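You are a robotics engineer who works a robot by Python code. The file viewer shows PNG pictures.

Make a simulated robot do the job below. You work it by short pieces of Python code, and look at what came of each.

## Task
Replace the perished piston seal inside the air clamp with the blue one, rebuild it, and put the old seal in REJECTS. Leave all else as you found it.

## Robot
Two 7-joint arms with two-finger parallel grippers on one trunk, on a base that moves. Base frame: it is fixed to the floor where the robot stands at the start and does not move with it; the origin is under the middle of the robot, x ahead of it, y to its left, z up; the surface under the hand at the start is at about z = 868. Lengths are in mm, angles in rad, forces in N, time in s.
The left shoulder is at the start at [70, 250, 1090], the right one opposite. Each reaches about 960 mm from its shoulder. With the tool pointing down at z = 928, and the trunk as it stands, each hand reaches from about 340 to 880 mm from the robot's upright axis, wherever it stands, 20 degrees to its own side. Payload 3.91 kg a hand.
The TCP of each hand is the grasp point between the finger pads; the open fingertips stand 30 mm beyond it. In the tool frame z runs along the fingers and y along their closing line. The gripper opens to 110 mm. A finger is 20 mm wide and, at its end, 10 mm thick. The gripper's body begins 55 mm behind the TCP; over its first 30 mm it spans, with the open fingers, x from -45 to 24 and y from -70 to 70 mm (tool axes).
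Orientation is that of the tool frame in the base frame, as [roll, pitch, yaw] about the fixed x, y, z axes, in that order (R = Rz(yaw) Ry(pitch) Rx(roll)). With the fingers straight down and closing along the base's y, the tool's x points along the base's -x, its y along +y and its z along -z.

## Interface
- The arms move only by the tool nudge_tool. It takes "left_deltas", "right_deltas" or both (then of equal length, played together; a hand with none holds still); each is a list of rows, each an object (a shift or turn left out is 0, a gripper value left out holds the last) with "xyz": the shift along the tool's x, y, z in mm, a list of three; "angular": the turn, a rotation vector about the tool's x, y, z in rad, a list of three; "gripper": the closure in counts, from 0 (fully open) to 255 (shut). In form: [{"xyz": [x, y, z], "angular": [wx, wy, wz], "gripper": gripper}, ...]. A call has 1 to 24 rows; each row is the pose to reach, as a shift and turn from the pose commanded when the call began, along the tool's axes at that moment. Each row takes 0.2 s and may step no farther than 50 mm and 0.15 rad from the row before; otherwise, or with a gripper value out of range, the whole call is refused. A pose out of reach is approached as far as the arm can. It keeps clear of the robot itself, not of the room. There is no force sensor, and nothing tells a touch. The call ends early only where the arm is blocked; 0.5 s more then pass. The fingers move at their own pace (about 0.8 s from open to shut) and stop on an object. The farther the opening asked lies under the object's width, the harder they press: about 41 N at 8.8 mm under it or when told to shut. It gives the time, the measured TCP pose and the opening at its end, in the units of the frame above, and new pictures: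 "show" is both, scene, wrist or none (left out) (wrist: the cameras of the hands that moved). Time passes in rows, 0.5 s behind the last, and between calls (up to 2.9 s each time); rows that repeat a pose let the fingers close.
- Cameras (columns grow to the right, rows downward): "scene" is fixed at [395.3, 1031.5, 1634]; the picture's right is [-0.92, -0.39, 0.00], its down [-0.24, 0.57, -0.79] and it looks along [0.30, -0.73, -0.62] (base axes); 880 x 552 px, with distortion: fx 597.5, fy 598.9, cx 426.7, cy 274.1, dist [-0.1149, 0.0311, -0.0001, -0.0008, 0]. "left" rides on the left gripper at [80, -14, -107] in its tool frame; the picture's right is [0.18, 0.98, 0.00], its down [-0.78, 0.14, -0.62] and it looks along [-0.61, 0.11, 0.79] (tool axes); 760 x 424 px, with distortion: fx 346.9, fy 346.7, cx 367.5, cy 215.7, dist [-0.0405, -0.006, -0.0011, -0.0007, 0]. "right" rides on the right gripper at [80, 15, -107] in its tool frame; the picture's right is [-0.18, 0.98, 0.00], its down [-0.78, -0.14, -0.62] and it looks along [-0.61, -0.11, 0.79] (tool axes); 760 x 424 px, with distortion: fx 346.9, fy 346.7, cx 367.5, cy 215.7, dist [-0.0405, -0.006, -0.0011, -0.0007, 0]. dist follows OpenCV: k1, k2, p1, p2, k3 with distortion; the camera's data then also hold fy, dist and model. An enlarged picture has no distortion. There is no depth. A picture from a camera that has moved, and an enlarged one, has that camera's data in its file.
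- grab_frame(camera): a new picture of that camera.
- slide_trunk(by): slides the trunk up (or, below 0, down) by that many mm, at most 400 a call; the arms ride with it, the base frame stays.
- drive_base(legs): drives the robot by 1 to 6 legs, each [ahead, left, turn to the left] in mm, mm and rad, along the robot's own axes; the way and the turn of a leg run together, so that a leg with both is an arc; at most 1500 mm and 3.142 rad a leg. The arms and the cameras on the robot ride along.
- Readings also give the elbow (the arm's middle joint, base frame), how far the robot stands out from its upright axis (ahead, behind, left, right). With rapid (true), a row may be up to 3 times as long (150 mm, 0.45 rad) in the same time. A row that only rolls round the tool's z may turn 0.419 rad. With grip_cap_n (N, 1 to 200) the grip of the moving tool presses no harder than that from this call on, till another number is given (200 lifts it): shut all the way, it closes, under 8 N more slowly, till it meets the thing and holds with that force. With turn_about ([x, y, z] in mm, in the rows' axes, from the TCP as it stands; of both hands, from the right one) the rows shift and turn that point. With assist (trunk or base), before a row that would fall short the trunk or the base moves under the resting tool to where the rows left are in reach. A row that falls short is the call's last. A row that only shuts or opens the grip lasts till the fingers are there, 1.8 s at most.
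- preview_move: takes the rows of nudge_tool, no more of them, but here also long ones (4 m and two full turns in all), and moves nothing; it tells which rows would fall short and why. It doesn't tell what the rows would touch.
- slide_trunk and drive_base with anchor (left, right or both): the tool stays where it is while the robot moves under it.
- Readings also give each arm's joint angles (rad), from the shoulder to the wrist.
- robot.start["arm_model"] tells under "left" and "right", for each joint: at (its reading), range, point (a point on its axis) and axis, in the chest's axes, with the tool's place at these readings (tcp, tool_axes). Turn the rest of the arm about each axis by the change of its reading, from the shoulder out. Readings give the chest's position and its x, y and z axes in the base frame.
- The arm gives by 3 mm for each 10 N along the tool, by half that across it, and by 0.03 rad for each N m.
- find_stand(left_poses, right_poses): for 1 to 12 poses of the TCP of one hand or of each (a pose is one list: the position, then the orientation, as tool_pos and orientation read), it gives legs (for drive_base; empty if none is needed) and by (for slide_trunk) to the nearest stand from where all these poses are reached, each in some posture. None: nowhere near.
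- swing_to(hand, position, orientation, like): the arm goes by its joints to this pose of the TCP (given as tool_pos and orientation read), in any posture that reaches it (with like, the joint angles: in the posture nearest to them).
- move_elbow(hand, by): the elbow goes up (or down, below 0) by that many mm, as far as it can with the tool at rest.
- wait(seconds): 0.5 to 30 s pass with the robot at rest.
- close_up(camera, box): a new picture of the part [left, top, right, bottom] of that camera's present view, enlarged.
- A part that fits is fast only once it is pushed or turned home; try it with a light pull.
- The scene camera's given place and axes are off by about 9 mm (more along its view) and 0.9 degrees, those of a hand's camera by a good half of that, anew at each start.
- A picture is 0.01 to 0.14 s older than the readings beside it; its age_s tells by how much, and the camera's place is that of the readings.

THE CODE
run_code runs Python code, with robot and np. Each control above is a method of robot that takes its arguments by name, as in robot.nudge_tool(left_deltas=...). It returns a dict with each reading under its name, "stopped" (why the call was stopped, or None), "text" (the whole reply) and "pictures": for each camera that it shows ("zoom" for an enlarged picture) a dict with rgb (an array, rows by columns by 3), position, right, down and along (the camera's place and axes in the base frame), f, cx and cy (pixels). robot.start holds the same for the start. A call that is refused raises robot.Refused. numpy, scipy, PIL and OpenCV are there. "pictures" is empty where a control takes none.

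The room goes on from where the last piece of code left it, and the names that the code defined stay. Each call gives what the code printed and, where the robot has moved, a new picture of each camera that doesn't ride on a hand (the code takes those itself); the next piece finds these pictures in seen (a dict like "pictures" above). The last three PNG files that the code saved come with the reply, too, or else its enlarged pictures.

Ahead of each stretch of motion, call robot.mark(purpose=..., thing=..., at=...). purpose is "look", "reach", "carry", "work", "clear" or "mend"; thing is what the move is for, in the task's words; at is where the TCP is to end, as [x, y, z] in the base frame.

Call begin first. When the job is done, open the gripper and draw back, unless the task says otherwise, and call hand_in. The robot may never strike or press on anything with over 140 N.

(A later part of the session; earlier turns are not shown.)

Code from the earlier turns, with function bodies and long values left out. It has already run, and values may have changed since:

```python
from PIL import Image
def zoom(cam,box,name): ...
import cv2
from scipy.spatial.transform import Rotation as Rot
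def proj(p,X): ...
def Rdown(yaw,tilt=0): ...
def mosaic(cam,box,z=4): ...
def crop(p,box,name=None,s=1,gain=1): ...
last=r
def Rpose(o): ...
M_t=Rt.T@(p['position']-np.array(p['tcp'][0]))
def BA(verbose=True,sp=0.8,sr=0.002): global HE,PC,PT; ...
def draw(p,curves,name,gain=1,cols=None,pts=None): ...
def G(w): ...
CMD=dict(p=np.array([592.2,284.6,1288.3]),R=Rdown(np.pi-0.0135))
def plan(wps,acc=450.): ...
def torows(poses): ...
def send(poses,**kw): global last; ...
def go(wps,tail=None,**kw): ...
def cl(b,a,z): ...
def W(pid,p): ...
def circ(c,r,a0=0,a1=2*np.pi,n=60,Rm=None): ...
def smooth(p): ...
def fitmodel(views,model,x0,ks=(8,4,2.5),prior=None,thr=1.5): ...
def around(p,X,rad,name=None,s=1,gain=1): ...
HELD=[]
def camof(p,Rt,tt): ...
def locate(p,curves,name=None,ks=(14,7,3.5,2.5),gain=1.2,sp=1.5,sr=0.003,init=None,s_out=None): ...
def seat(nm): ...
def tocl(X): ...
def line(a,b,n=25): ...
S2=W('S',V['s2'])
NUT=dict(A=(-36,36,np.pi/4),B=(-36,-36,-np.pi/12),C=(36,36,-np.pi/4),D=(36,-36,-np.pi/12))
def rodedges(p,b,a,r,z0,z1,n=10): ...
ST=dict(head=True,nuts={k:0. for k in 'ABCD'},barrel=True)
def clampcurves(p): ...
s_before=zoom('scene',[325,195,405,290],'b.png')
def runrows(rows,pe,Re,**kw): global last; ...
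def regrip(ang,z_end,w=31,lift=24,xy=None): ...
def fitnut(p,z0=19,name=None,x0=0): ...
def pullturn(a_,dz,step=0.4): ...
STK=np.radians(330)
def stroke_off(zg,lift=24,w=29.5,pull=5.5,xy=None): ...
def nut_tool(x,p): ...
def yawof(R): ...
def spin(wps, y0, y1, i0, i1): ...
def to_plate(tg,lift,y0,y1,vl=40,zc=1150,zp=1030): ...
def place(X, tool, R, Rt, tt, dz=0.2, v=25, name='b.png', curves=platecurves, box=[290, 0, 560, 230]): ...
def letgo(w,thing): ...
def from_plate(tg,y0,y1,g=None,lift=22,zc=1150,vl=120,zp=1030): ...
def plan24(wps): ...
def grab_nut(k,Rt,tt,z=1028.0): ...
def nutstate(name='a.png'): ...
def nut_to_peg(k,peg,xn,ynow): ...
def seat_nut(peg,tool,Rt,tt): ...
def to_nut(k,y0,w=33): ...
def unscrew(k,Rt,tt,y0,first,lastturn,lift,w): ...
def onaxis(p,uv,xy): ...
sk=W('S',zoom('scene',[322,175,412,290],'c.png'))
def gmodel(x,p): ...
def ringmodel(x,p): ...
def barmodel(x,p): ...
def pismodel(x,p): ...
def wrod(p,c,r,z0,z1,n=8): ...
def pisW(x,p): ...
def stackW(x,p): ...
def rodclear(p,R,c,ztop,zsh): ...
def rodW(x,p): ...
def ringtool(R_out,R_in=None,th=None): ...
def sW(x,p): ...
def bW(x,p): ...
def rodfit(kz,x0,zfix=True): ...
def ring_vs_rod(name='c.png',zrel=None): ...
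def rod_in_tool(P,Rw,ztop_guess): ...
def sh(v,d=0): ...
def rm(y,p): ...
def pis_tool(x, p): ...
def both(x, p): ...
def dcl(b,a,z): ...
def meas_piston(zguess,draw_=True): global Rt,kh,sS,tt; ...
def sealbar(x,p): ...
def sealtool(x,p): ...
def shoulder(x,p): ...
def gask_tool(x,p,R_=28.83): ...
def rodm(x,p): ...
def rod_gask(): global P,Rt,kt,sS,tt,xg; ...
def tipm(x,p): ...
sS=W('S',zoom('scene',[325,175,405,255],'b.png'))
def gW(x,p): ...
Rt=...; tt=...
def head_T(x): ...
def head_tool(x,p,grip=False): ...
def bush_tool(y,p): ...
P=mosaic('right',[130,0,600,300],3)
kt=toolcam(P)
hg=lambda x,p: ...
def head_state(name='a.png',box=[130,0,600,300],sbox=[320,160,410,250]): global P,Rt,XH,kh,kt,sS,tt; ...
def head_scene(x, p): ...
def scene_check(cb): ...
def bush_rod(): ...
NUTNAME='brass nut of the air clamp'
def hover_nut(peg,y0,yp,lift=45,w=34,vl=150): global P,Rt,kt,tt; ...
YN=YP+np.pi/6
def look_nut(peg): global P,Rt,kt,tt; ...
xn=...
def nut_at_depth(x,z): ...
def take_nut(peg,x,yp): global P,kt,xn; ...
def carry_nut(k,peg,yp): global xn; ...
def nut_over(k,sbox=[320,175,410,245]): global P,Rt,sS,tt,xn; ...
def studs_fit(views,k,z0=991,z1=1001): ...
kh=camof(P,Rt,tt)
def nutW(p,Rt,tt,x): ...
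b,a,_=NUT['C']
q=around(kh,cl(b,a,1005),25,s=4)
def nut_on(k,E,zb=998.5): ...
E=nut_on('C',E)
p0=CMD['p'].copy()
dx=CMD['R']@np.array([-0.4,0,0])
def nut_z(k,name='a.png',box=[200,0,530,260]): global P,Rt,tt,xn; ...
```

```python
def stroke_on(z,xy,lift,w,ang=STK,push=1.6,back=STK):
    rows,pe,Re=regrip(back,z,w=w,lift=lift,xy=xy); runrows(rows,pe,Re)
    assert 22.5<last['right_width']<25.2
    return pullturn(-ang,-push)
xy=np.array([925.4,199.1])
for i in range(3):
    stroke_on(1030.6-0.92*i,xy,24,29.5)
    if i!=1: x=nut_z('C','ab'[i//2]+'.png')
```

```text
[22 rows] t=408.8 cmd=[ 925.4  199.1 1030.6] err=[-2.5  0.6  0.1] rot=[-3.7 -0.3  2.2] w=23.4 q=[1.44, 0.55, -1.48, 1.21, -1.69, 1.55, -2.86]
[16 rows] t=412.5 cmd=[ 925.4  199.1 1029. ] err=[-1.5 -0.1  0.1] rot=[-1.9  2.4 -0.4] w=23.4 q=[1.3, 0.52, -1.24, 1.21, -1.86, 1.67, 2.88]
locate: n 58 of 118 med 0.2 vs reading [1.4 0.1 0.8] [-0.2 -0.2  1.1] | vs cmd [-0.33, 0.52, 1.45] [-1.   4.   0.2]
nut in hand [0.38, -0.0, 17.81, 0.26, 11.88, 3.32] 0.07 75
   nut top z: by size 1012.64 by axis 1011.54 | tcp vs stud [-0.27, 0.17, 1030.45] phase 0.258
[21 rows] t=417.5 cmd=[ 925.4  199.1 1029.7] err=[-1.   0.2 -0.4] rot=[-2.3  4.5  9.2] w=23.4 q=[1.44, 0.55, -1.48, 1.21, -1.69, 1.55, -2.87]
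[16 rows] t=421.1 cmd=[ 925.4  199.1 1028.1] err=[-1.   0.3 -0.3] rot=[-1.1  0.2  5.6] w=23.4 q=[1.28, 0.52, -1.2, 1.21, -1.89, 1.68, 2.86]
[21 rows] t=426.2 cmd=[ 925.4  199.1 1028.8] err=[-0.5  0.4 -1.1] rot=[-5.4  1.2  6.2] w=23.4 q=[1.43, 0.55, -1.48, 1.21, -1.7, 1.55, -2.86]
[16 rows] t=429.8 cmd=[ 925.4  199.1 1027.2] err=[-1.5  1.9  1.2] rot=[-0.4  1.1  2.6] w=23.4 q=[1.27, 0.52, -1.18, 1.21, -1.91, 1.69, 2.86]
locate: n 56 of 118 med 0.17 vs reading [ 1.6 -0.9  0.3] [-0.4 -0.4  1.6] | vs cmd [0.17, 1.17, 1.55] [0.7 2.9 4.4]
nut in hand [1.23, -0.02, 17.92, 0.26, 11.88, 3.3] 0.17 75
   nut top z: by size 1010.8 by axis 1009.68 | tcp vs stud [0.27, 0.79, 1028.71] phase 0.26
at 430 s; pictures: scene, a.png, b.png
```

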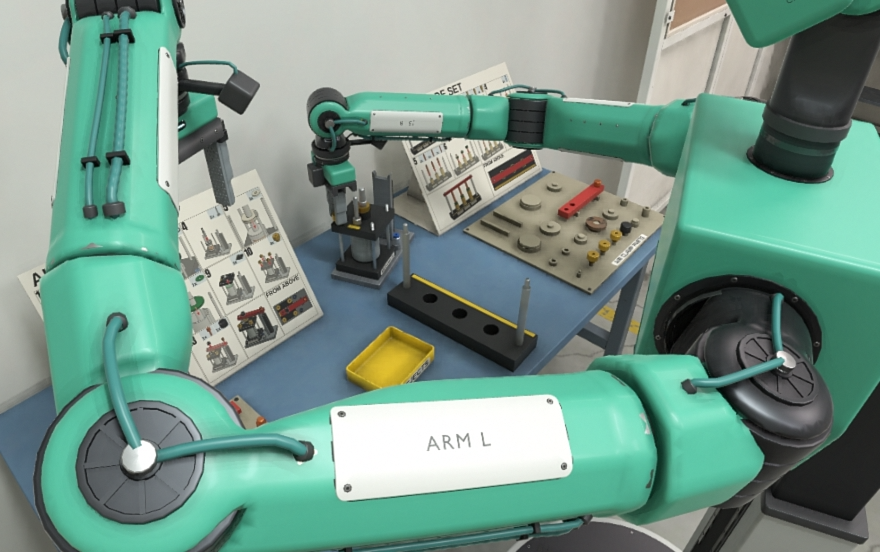

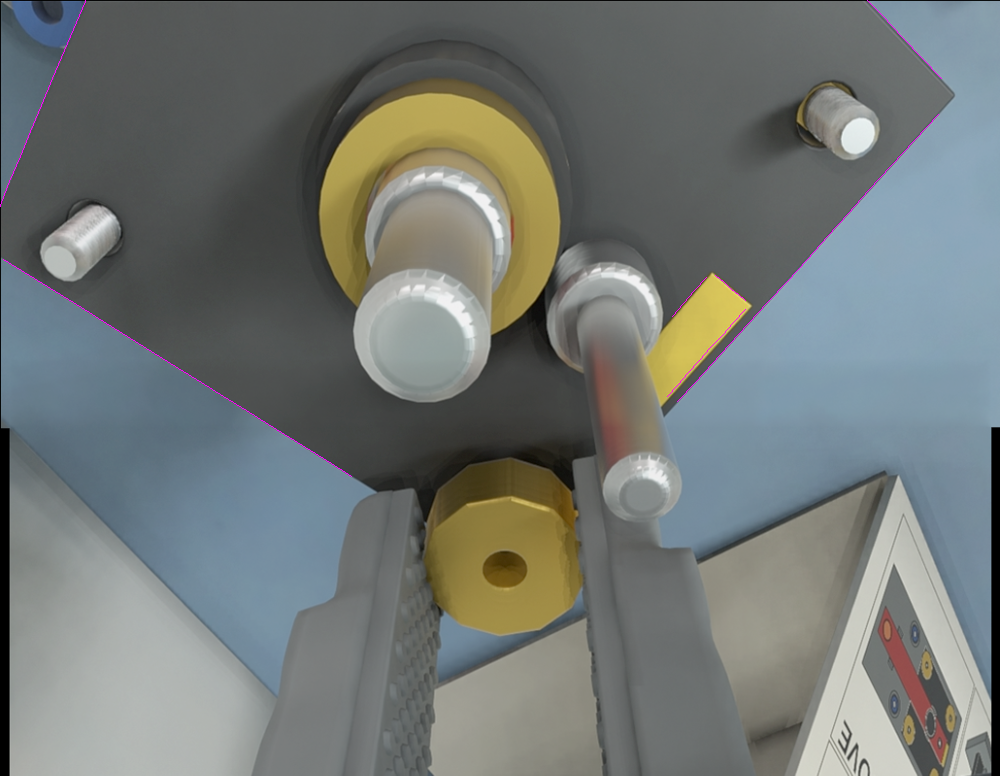

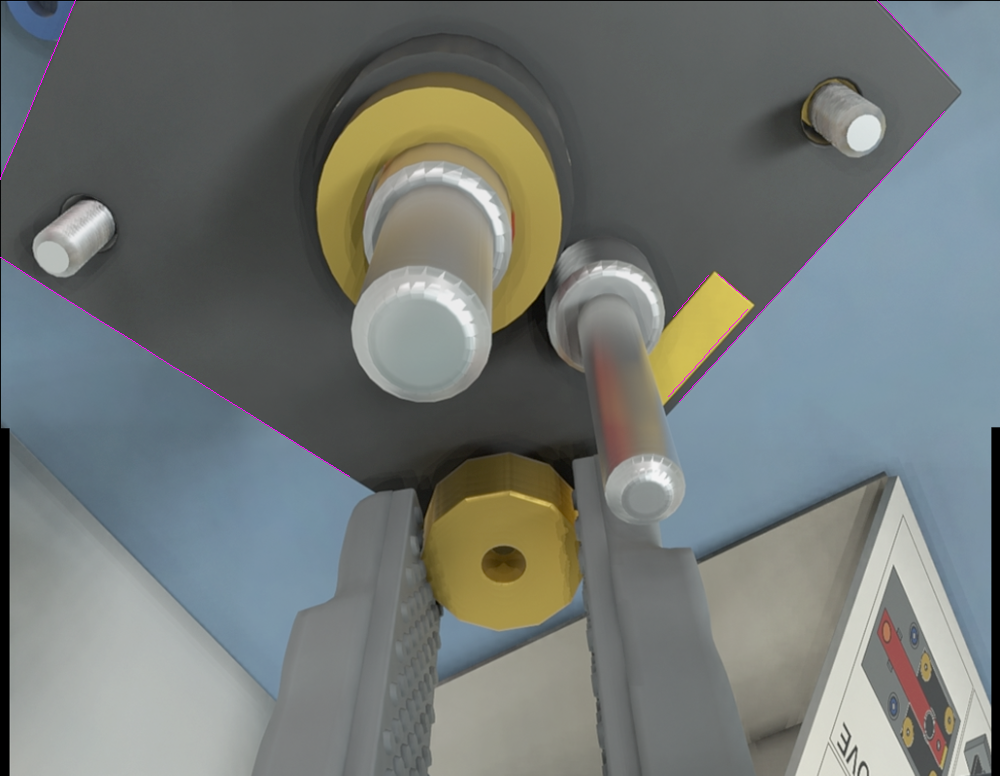

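```python
def tighten(ang,slow=0.45,push=1.0,step=0.4):
    p0=CMD['p'].copy(); R0_=CMD['R'].copy(); fast=ang-slow; angs=[0.12]
    if fast>0.12: n=int(np.ceil((fast-0.12)/step)); angs+=list(0.12+(fast-0.12)*(np.arange(n)+1)/n)
    n=int(np.ceil((ang-angs[-1])/0.15)); a0=angs[-1]; angs+=list(a0+(ang-a0)*(np.arange(n)+1)/n)
    rows=[dict(xyz=[0,0,push],angular=[0,0,float(u)]) for u in angs]
    global last
    r=robot.nudge_tool(right_deltas=rows); last=r
    CMD['p']=p0+R0_@np.array([0,0,push]); CMD['R']=R0_@Rot.from_rotvec([0,0,ang]).as_matrix()
    e=np.array(r['right_tool_pos'])-CMD['p']; er=Rot.from_matrix(Rpose(r['right_orientation'])@CMD['R'].T).as_rotvec()*1e3
    print(f"[tighten {ang:.2f}] t={r['time_s']} err={e} rot={er} w={r['right_width']} q={np.round(r['right_joint angles'],2).tolist()} stopped={r['stopped']}")
    if r['stopped'] or 'short' in r['text'] or 'block' in r['text']: print(r['text'])
    return er[2]
xy=np.array([925.2,198.7])
rows,pe,Re=regrip(STK,1028.0,w=29.5,lift=24,xy=xy); runrows(rows,pe,Re)
lag=tighten(2.35)
x=nut_z('C')
```

```text
[22 rows] t=434.8 cmd=[ 925.2  198.7 1028. ] err=[-1.8 -0.1  0.5] rot=[-2.2  1.3  4.2] w=23.4 q=[1.42, 0.55, -1.47, 1.21, -1.7, 1.55, -2.86]
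[tighten 2.35] t=437.0 err=[-1.3  0.7  0.1] rot=[-1.6  1.4  5. ] w=23.4 q=[1.37, 0.55, -1.38, 1.21, -1.76, 1.59, -0.52] stopped=None
locate: n 133 of 138 med 0.26 vs reading [1.  1.5 1.2] [-0.8 -1.5 -1.8] | vs cmd [0.44, 1.39, 1.48] [-1.5 -1.9  3.1]
nut in hand [-1.76, -0.38, 20.22, 0.26, 13.13, 3.57] 0.16 74
   nut top z: by size 1008.26 by axis 1010.19 | tcp vs stud [0.32, 0.61, 1028.48] phase 0.258
at 437 s; pictures: scene, a.png
```

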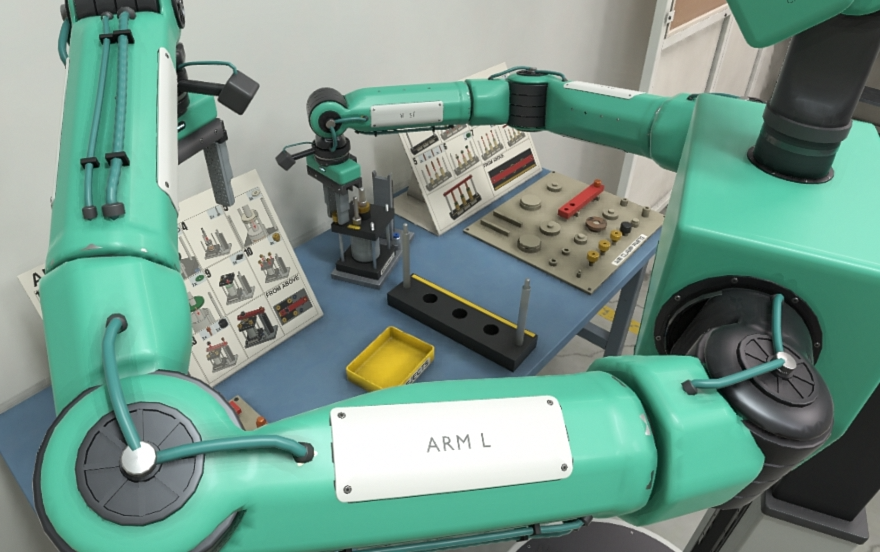

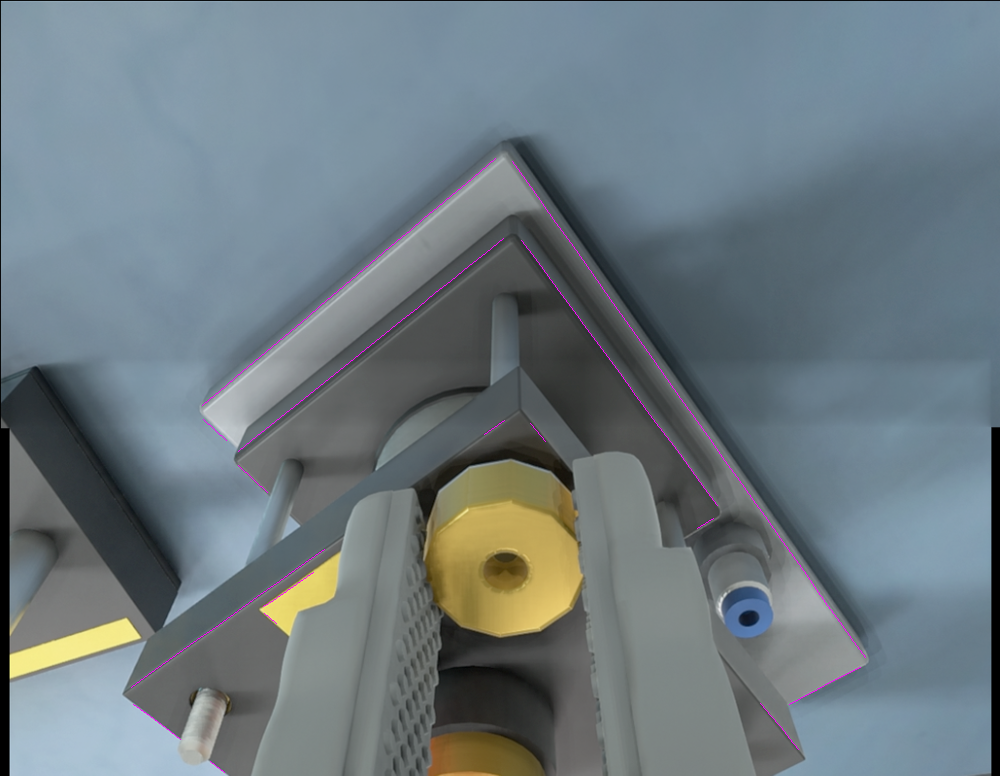

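```python
lag=tighten(0.7,slow=0.7,push=0)
x=nut_z('C')
```

```text
[tighten 0.70] t=438.3 err=[-1.   0.4  0. ] rot=[1.4 0.7 3. ] w=23.4 q=[1.35, 0.54, -1.34, 1.21, -1.78, 1.61, 0.18] stopped=None
locate: n 103 of 126 med 0.25 vs reading [1.6 0.7 1.1] [ 0.9  0.  -0.3] | vs cmd [0.52, 0.49, 0.79] [ 0.6 -0.4  1.3]
nut in hand [-0.21, -0.07, 18.24, 0.26, 12.05, 3.37] 0.2 72
   nut top z: by size 1009.55 by axis 1009.69 | tcp vs stud [0.35, -0.29, 1027.79] phase 0.26
at 438 s; pictures: scene, a.png
```

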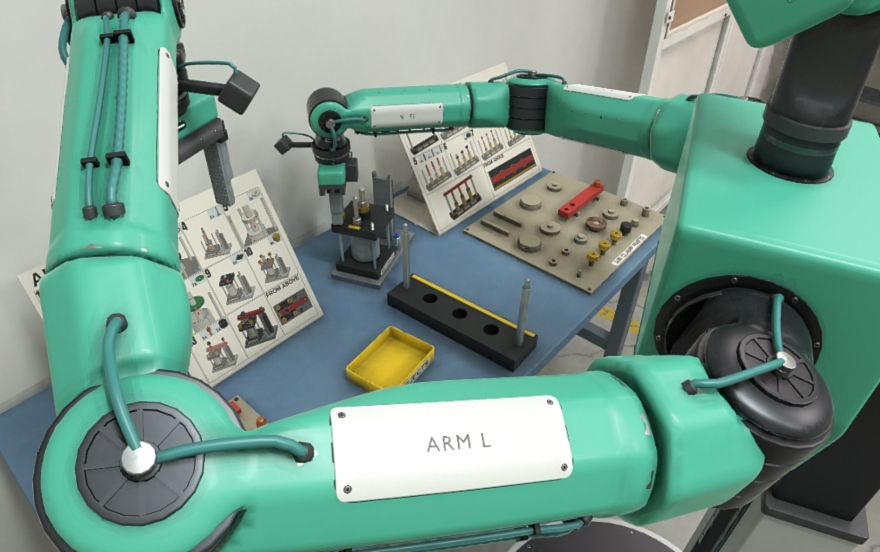

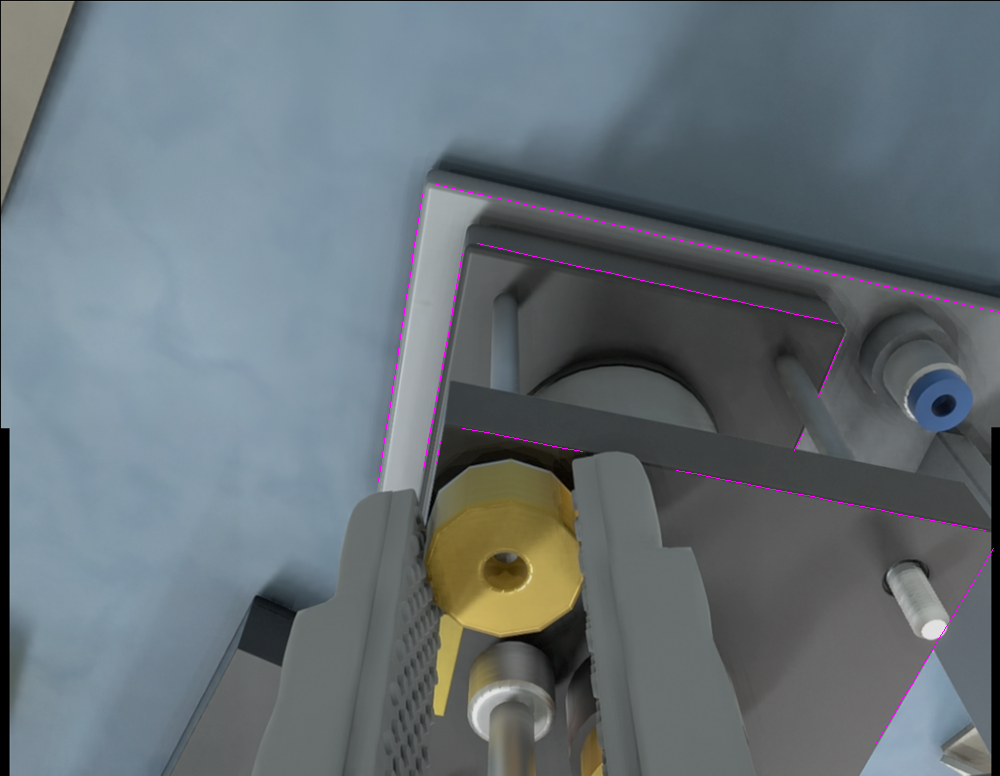

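```python
lag=tighten(0.8,slow=0.8,push=0)
x=nut_z('C')
zoom('scene',[322,190,372,235],'b.png')
```

```text
[tighten 0.80] t=439.8 err=[-1.8 -0.5 -0.1] rot=[ 0.2 -1.1  0. ] w=23.4 q=[1.33, 0.54, -1.3, 1.21, -1.82, 1.63, 0.97] stopped=None
locate: n 83 of 142 med 0.46 vs reading [1.3 1.4 0.3] [ 1.6 -0.4 -0.4] | vs cmd [0.04, 0.49, 0.06] [ 0.7 -1.  -1.3]
nut in hand [-5.02, -0.99, 25.52, 0.26, 14.2, 4.19] 0.07 75
   nut top z: by size 1001.54 by axis 1009.22 | tcp vs stud [-0.12, -0.27, 1027.06] phase 0.261
at 440 s; pictures: scene, a.png, b.png
```

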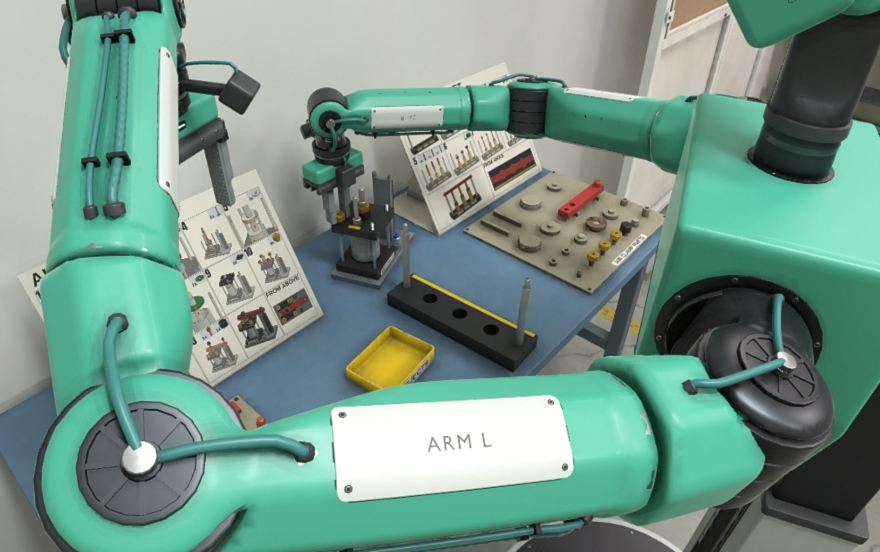

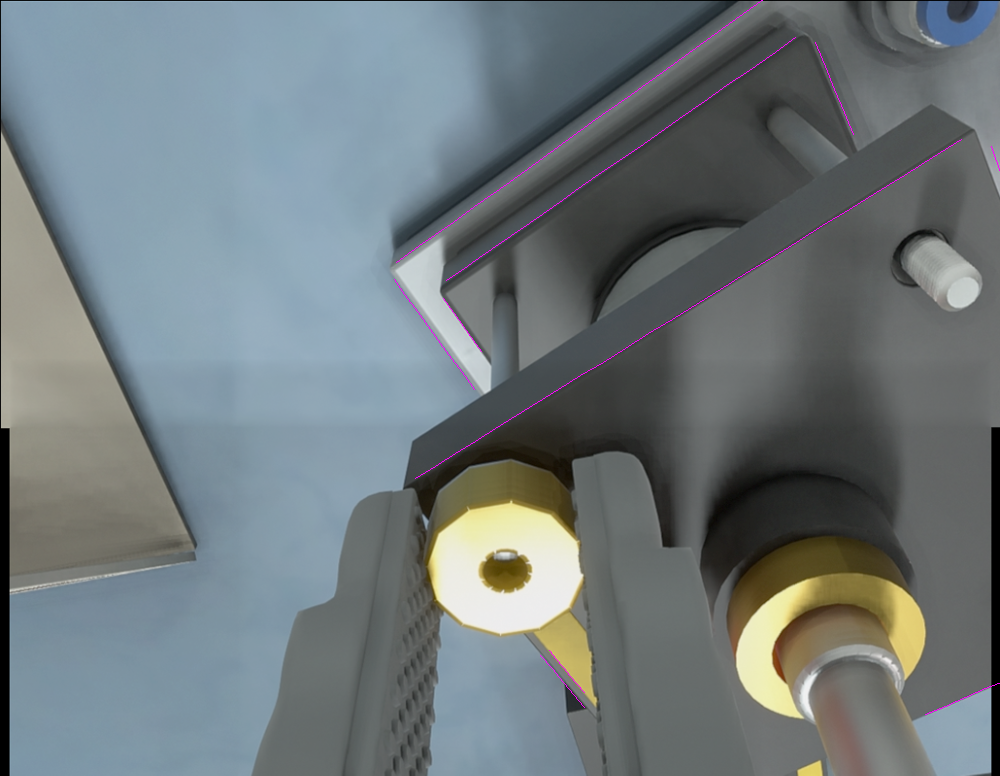

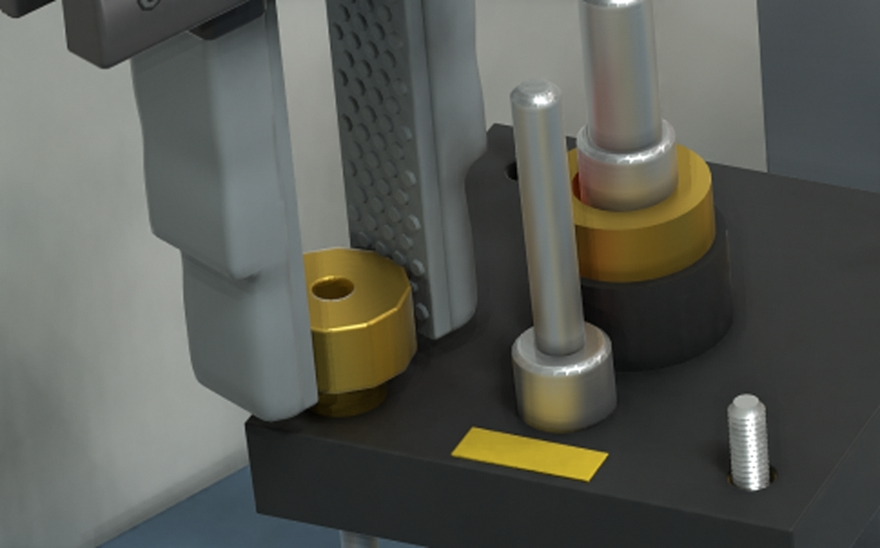

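```python
for nm in ['S0','S0c','S2','sk','sk2','sk3','s_before','s_after','s0','s1','sb','sc','pS']:
    v=globals().get(nm)
    if isinstance(v,dict) and 'rgb' in v: print(nm,np.asarray(v['rgb']).shape,round(v['f']),np.round(v['position']), round(v['cx']),round(v['cy']))
import glob,os
fs=sorted(glob.glob('*.png'),key=os.path.getmtime); print(len(fs),fs[:40])
sN=W('S',zoom('scene',[315,190,385,235],'b.png')); sN['cam']='scene'
b,a,_=NUT['C']
q=around(sN,cl(b,a,1000),25,s=2); draw(q,[circ(cl(b+.15,a+.1,1009.6),3.9),circ(cl(b+.15,a+.1,1009.6),12.4),circ(cl(b+.15,a+.1,989.6),7.5)],'a.png',gain=1.5)
```

```text
S0 (552, 880, 3) 598 [ 395. 1032. 1634.] 427 274
S0c (552, 880, 3) 598 [ 387. 1039. 1638.] 427 274
S2 (862, 1360, 3) 3585 [ 387. 1039. 1638.] -166 702
sk (548, 880, 3) 2839 [ 387. 1039. 1638.] 725 473
sk2 (548, 880, 3) 3238 [ 395. 1032. 1634.] 764 760
sk3 (548, 880, 3) 3238 [ 395. 1032. 1634.] 764 760
s_before (548, 880, 3) 3439 [ 395. 1032. 1634.] 796 457
s_after (548, 880, 3) 3439 [ 395. 1032. 1634.] 796 457
s0 (548, 880, 3) 5333 [ 395. 1032. 1634.] -741 1212
s1 (548, 880, 3) 5333 [ 395. 1032. 1634.] -741 1212
pS (548, 880, 3) 4052 [ 389. 1038. 1637.] 828 833
5 ['left.png', 'right.png', 'c.png', 'a.png', 'b.png']
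at 440 s; pictures: b.png, a.png
```

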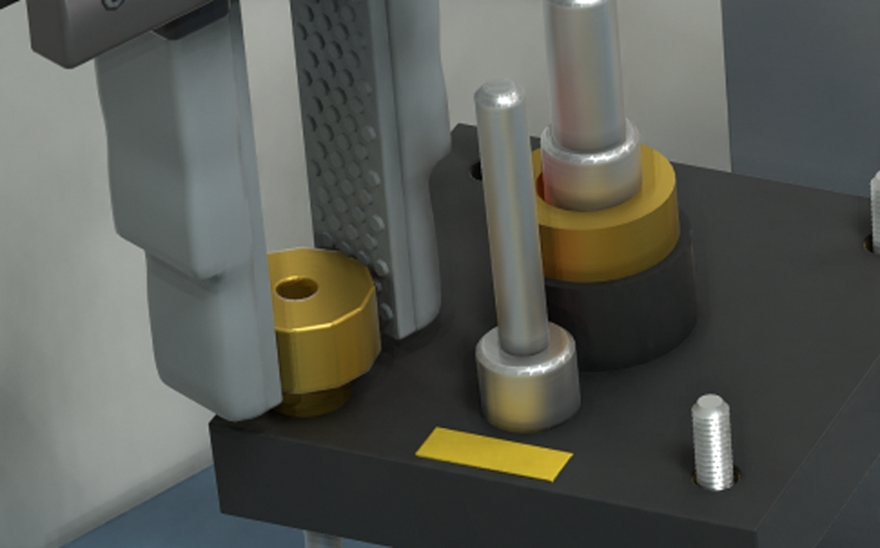

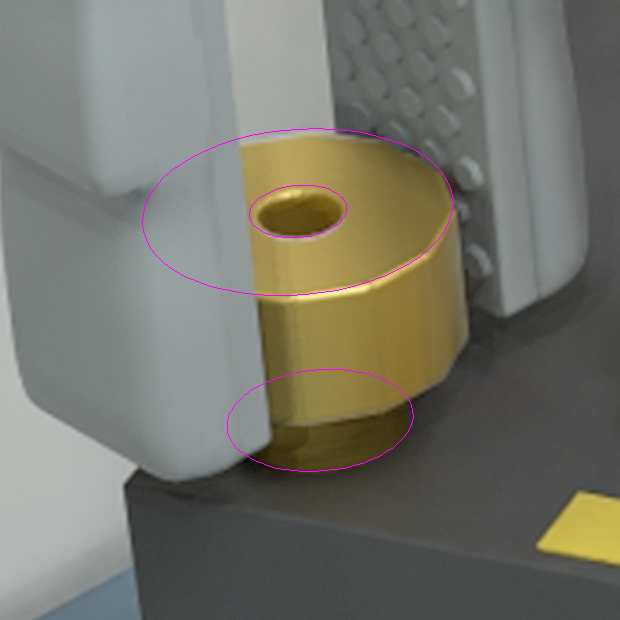

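```python
def warp_to(p,X,half=22,f=12000):
    # view of p re-centred on the world point X, at a common scale (same camera pose assumed)
    q=W('S',p); uv=proj(q,np.array([X]))
    uv=np.atleast_2d(uv)[0]; s=f/q['f']; D=np.linalg.norm(np.array(X)-q['position']); h=int(half*f/D)
    M=np.array([[s,0,h-s*uv[0]],[0,s,h-s*uv[1]]]); im=cv2.warpAffine(np.asarray(p['rgb']).astype(np.uint8),M,(2*h,2*h),flags=cv2.INTER_CUBIC)
    return im
X=cl(36,36,1002)
ims=[warp_to(p,X) for p in (S2,sk,s_before,sN)]
Image.fromarray((255*(np.vstack([np.hstack(ims[:2]),np.hstack(ims[2:])])/255.)**(1/1.4)).astype(np.uint8)).save('a.png')
```

```text
at 440 s; pictures: a.png
```

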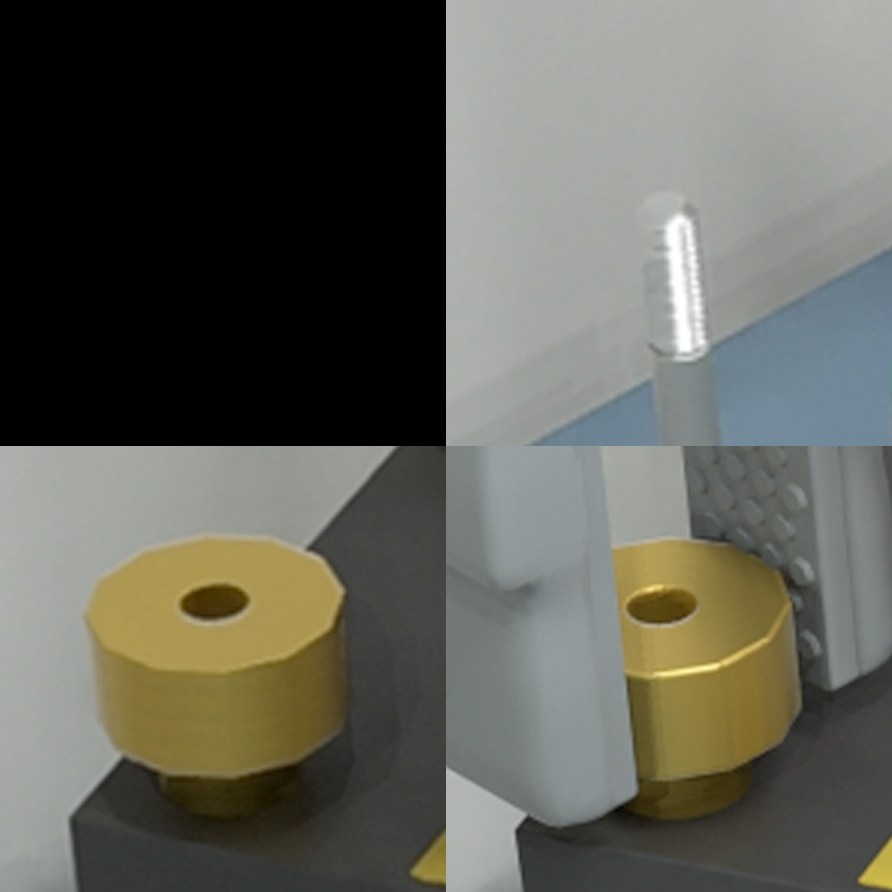

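```python
sN=W('S',zoom('scene',[320,180,410,250],'b.png')); sN['cam']='scene'; smooth(sN)
sB=W('S',s_before); sB['cam']='scene'; sB.pop('sm',None); smooth(sB)
def head6(x,p):
    Rm=Rot.from_rotvec(x[3:6]).as_matrix(); T=lambda X:np.array([cl(*v) for v in (np.array(X)@Rm.T+x[:3])]); h=48.05
    return [T(line((-45,h,0),(45,h,0),24)),T(line((-45,h,17.8),(30,h,17.8),24)),T(line((-h,45,0),(-h,-45,0),24)),T(line((h,h,2),(h,h,16),8)),T(line((-h,h,2),(-h,h,16),8)),T(line((-h,-h,2),(-h,-h,16),8)),
      T(line((-45,-h,17.8),(-10,-h,17.8),10)),T(line((-11,46,18.1),(11,46,18.1),10)),T(line((-11,38,18.1),(11,38,18.1),10))]
out=[]
for nm,p in(('before',sB),('now',sN)):
    y,e,n=fitmodel([p],head6,[0,0,971.7,0,0,0],ks=(7,4,2.5),prior=[0.7,0.7,3,0.05,0.05,0.03]); print(nm,np.round(y[:3],2).tolist(),np.round(y[3:]*1e3,1).tolist(),round(e,2),n)
ims=[warp_to(p,cl(0,0,990),half=72,f=4200) for p in (s_before,sN)]
Image.fromarray((255*(np.hstack(ims)/255.)**(1/1.6)).astype(np.uint8)).save('a.png')
d=np.stack([ims[0].mean(2),ims[1].mean(2),ims[1].mean(2)],2); d=cv2.resize(d,None,fx=2,fy=2,interpolation=cv2.INTER_CUBIC).clip(0,255)
Image.fromarray((255*(d/255.)**(1/1.8)).astype(np.uint8)).save('c.png')
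```

```text
before [1.15, -1.74, 970.43] [2.6, -2.4, 3.2] 0.21 107
now [2.04, -3.35, 969.87] [-15.4, 5.9, 15.5] 0.36 125
at 440 s; pictures: b.png, a.png, c.png
```

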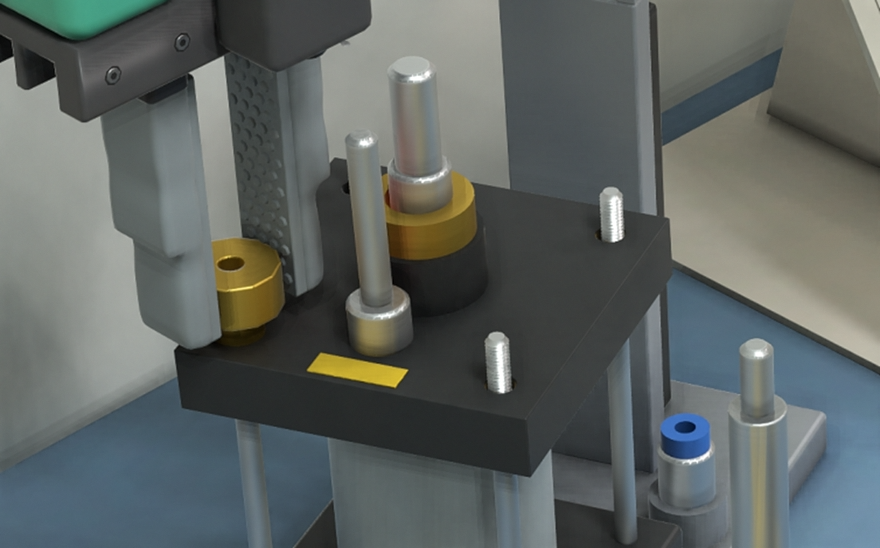

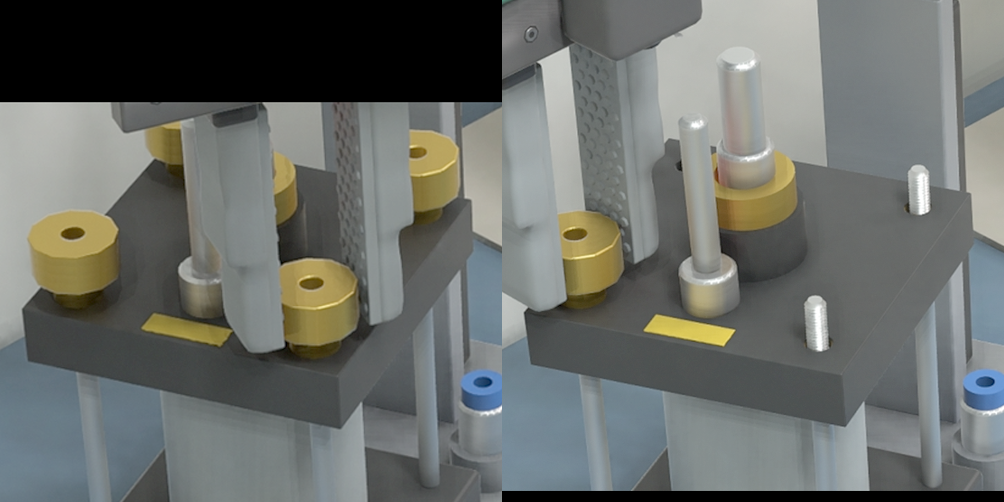

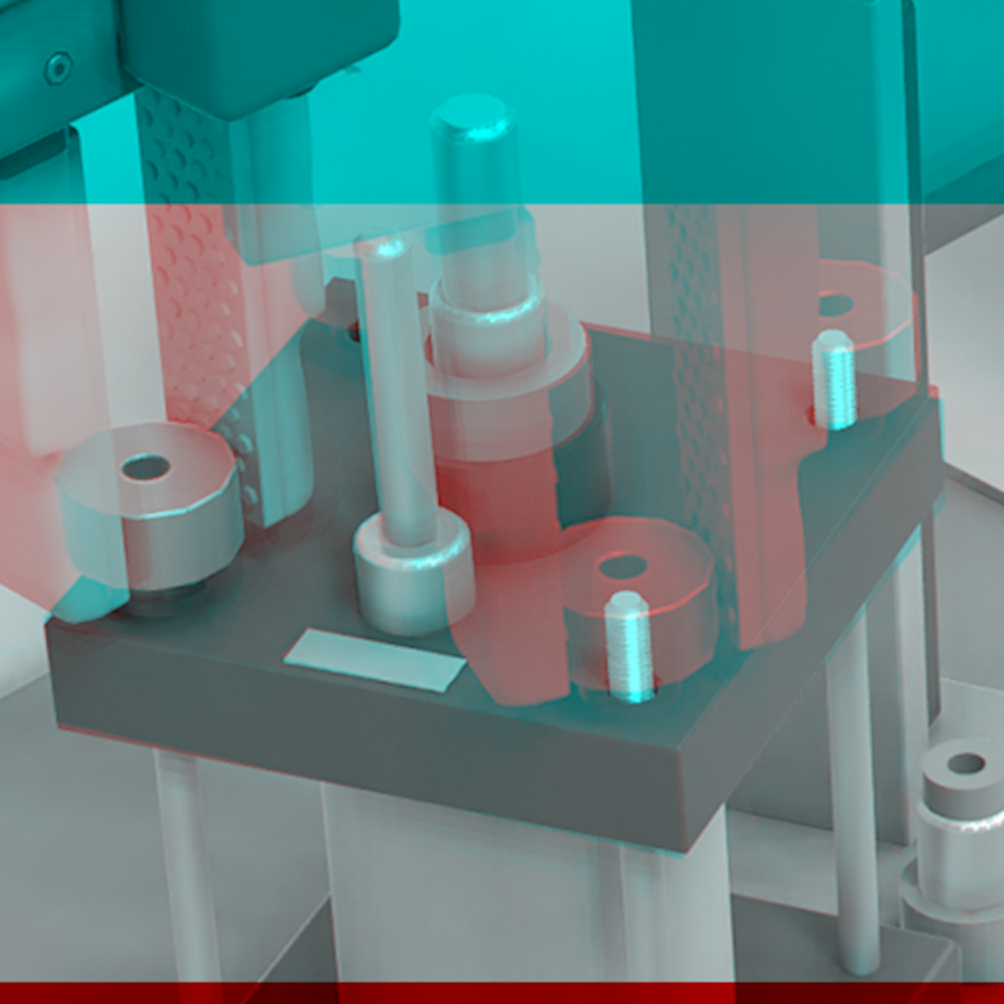

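```python
sFlat=sS
robot.mark(purpose='mend',thing=NUTNAME,at=cl(36,36,1028).tolist())
pullturn(1.6,0.8)
TOT={'C':4*STK+2.35+0.7+0.8-1.6}; print(TOT)
def head_tilt(ref=None,name='c.png'):
    s=W('S',zoom('scene',[320,175,410,245],'b.png')); s['cam']='scene'; smooth(s)
    for nm,p in(('flat',sFlat),('now',s)):
        y,e,n=fitmodel([p],head6,[0,0,971.7,0,0,0],ks=(7,4,2.5),prior=[0.3,0.3,3,0.05,0.05,0.03]); print(nm,np.round(y[:3],2).tolist(),np.round(y[3:]*1e3,1).tolist(),round(e,2),n)
    ims=[warp_to(p,cl(0,0,990),half=72,f=4200) for p in (sFlat,s)]
    d=np.stack([ims[0].mean(2),ims[1].mean(2),ims[1].mean(2)],2); d=cv2.resize(d,None,fx=2,fy=2,interpolation=cv2.INTER_CUBIC).clip(0,255)
    Image.fromarray((255*(d/255.)**(1/1.8)).astype(np.uint8)).save(name); return s
s_=head_tilt()
```

```text
[5 rows] t=441.1 cmd=[ 925.2  198.7 1027.8] err=[-0.7  0.2  0.3] rot=[0.8 2.5 4. ] w=23.4 q=[1.38, 0.54, -1.39, 1.21, -1.76, 1.59, -0.62]
{'C': np.float64(25.28834612632515)}
flat [1.75, -2.73, 969.95] [-0.3, -5.2, -0.8] 0.34 124
now [1.68, -2.73, 969.94] [-1.7, -1.9, 6.0] 0.32 121
at 441 s; pictures: scene, b.png, c.png
```

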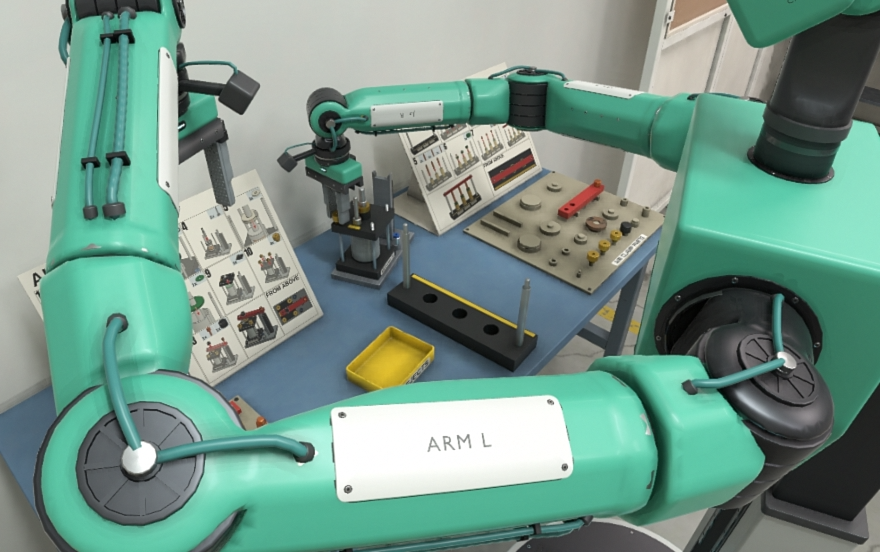

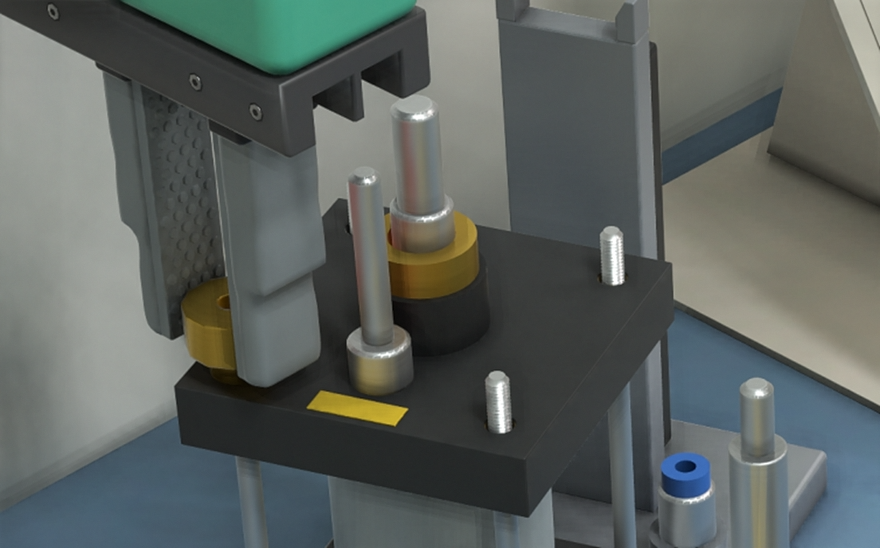

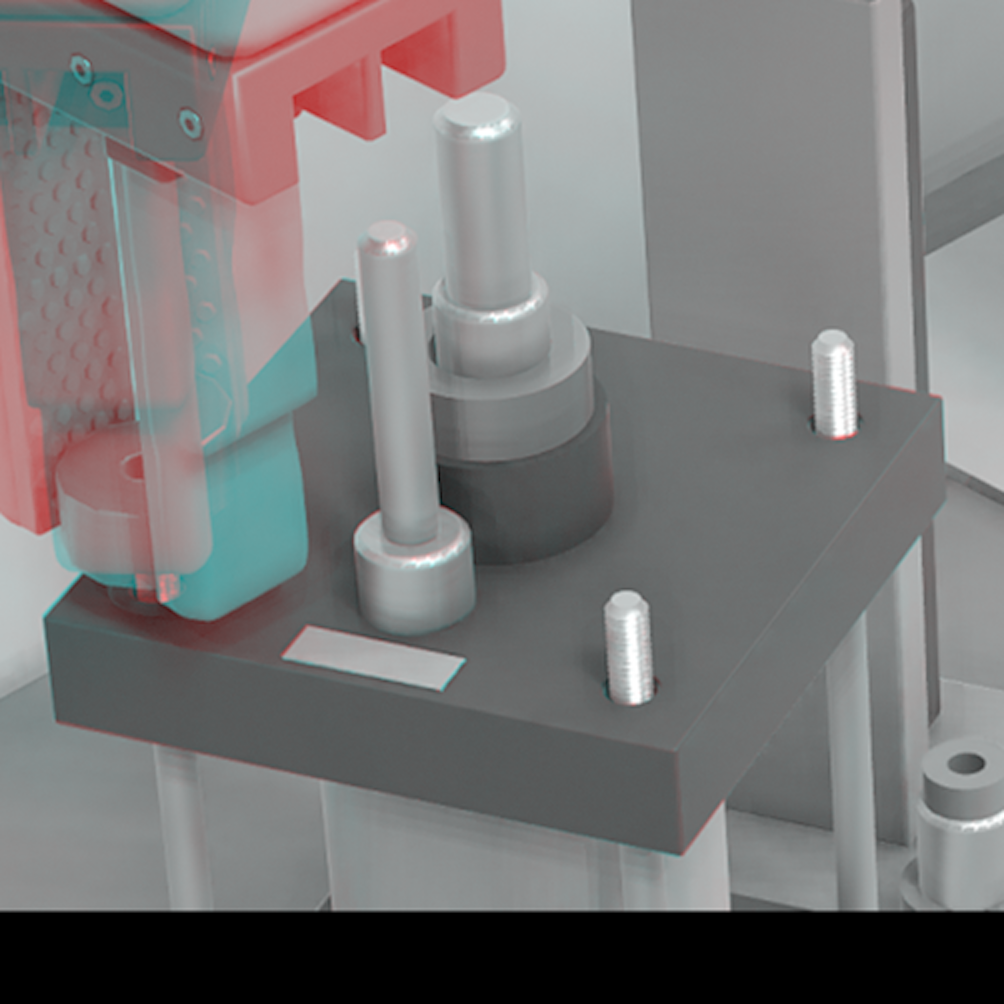

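```python
def hover_nut(peg,y0,yp,lift=35,w=34,vl=130):
    tg=np.r_[seat(peg)[:2],939]+[0.3,1.0,0]
    robot.mark(purpose='reach',thing=NUTNAME,at=np.r_[seat(peg)[:2],916].tolist())
    wps=to_plate(tg,lift,y0,yp,vl=vl,zc=1122,zp=1005); wps[-3]['g']=G(w)
    for w_ in wps: w_['w']=0.745
    ps=plan(wps); print([np.round(p).tolist() for p,R,g in ps])
    r=robot.preview_move(right_deltas=torows(ps[:24])); assert 'every row is in reach' in r['text'],r['text']
    go(wps); return look_nut(peg)
def leave_nut(k,w=29.5):
    robot.mark(purpose='clear',thing=NUTNAME,at=(CMD['p']+[0,0,60]).tolist())
    send([(CMD['p'],CMD['R'],G(w))]); HELD[:]=[]; ST['nuts'][k]=None
leave_nut('C')
xn=hover_nut('n2',yawof(CMD['R']),YN)
```

```text
[1 rows] t=441.9 cmd=[ 925.2  198.7 1027.8] err=[-1.6  0.6 -1.3] rot=[-0.8  4.   4. ] w=29.1 q=[1.38, 0.55, -1.39, 1.21, -1.76, 1.59, -0.62] chestz=1281.0
[[925.0, 199.0, 1037.0], [925.0, 199.0, 1061.0], [925.0, 199.0, 1095.0], [895.0, 182.0, 1115.0], [855.0, 160.0, 1106.0], [814.0, 137.0, 1096.0], [774.0, 115.0, 1087.0], [734.0, 93.0, 1078.0], [694.0, 70.0, 1069.0], [653.0, 48.0, 1059.0], [613.0, 26.0, 1050.0], [573.0, 4.0, 1041.0], [532.0, -19.0, 1032.0], [492.0, -41.0, 1022.0], [453.0, -63.0, 1010.0], [434.0, -73.0, 980.0], [434.0, -73.0, 959.0], [434.0, -73.0, 947.0], [434.0, -73.0, 939.0]]
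[19 rows] t=446.7 cmd=[434.3 -73.  939. ] err=[ 0.3 -2.9 -0.7] rot=[-2.6 -2.1  3.7] w=34.6 q=[1.04, 1.94, -1.72, 2.31, -1.91, 0.97, -1.32] chestz=1283.0
locate: n 57 of 57 med 0.06 vs reading [ 0.4 -0.1  0.2] [-0.  -0.2  0. ] | vs cmd [0.84, -3.0, -0.2] [ 0.2 -3.8  2.9]
expected [ 2.2 -0.9 41.2] nut [0.1, -0.27, 44.55, 0.26, 13.06, 3.56] 0.32 75
at 447 s; pictures: scene, a.png
```

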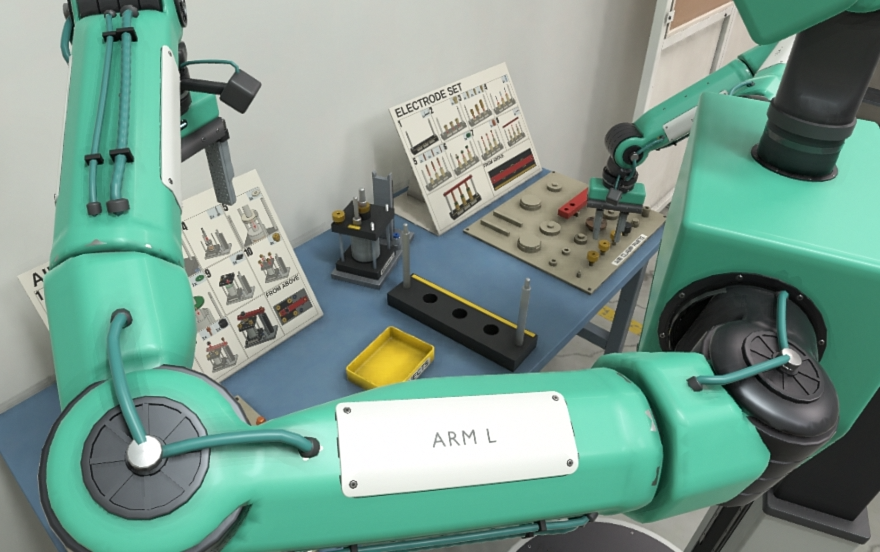

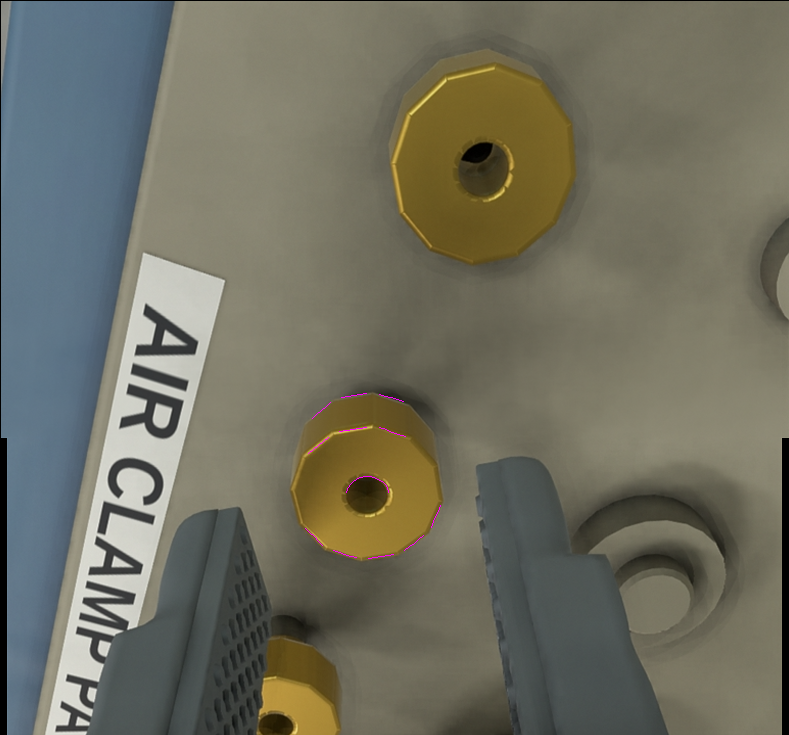

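```python
def take_nut(peg,x,yp,off=-0.7):
    global P,xn,kt
    zexp=((np.r_[seat(peg)[:2],seat(peg)[2]+20]-tt)@Rt)[2]; X=nut_at_depth(x,zexp); d=Rt@(X+[off if X[0]>0.9 else 0,0,0]); print('nut at',X)
    tg=CMD['p']+d+[0,0,18.2]
    go([dict(p=tg+[0,0,12],R=Rdown(yp),v=70,r=5),dict(p=tg,v=40)],tail=255)
    assert 22.5<last['right_width']<25.2
    P=mosaic('right',[310,130,430,250],6); xn=fitnut(P,18.4,'c.png')
    zt=last['right_tool_pos'][2]+0.2-897.55+0.45; zz=np.clip(xn[2],zt-0.7,zt+0.7); xn[:3]=nut_at_depth(xn,zz); print('  ->',np.round(xn[:3],2).tolist())
take_nut('n2',xn,YN)
E=carry_nut('B','n2',YN)
```

```text
nut at [ 1.9  0.1 41.2]
[4 rows] t=448.1 cmd=[434.4 -71.8 916. ] err=[-1.2 -1.5  0.2] rot=[-1.1  0.4  3.7] w=23.4 q=[1.05, 1.89, -1.8, 2.28, -1.97, 0.93, -1.27] chestz=1284.7
nut in hand [-1.74, -0.2, 18.55, 0.26, 12.5, 3.51] 0.2 75
  -> [-1.77, -0.21, 18.6]
[[434.0, -72.0, 924.0], [434.0, -72.0, 939.0], [436.0, -71.0, 971.0], [457.0, -61.0, 998.0], [494.0, -44.0, 1014.0], [534.0, -26.0, 1026.0], [574.0, -7.0, 1039.0], [615.0, 12.0, 1052.0], [655.0, 30.0, 1065.0], [696.0, 49.0, 1077.0], [736.0, 68.0, 1090.0], [777.0, 86.0, 1103.0], [817.0, 105.0, 1116.0], [848.0, 120.0, 1118.0], [857.0, 123.0, 1088.0], [857.0, 123.0, 1068.0], [857.0, 123.0, 1056.0], [857.0, 123.0, 1049.0]]
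every row is in reach
[18 rows] t=452.3 cmd=[ 856.6  123.4 1048.6] err=[-0.5  2.  -1.2] rot=[-2.2  1.3  2.2] w=23.4 q=[1.33, 0.8, -1.32, 1.5, -1.74, 1.64, -2.86] chestz=1285.0
locate: n 129 of 148 med 0.32 vs reading [ 1.2 -1.6  0.5] [ 2.3 -2.5 -1.5] | vs cmd [0.43, 0.72, 0.14] [ 2.  -0.5  0.4]
nut in hand [-0.56, 0.05, 16.92, 0.26, 11.86, 3.31] 0.23 75
  same depth [-1.68, -0.17, 18.6]
nut bottom vs stud [1.52, 0.63, 1010.64]
at 452 s; pictures: scene, c.png, a.png, b.png
```

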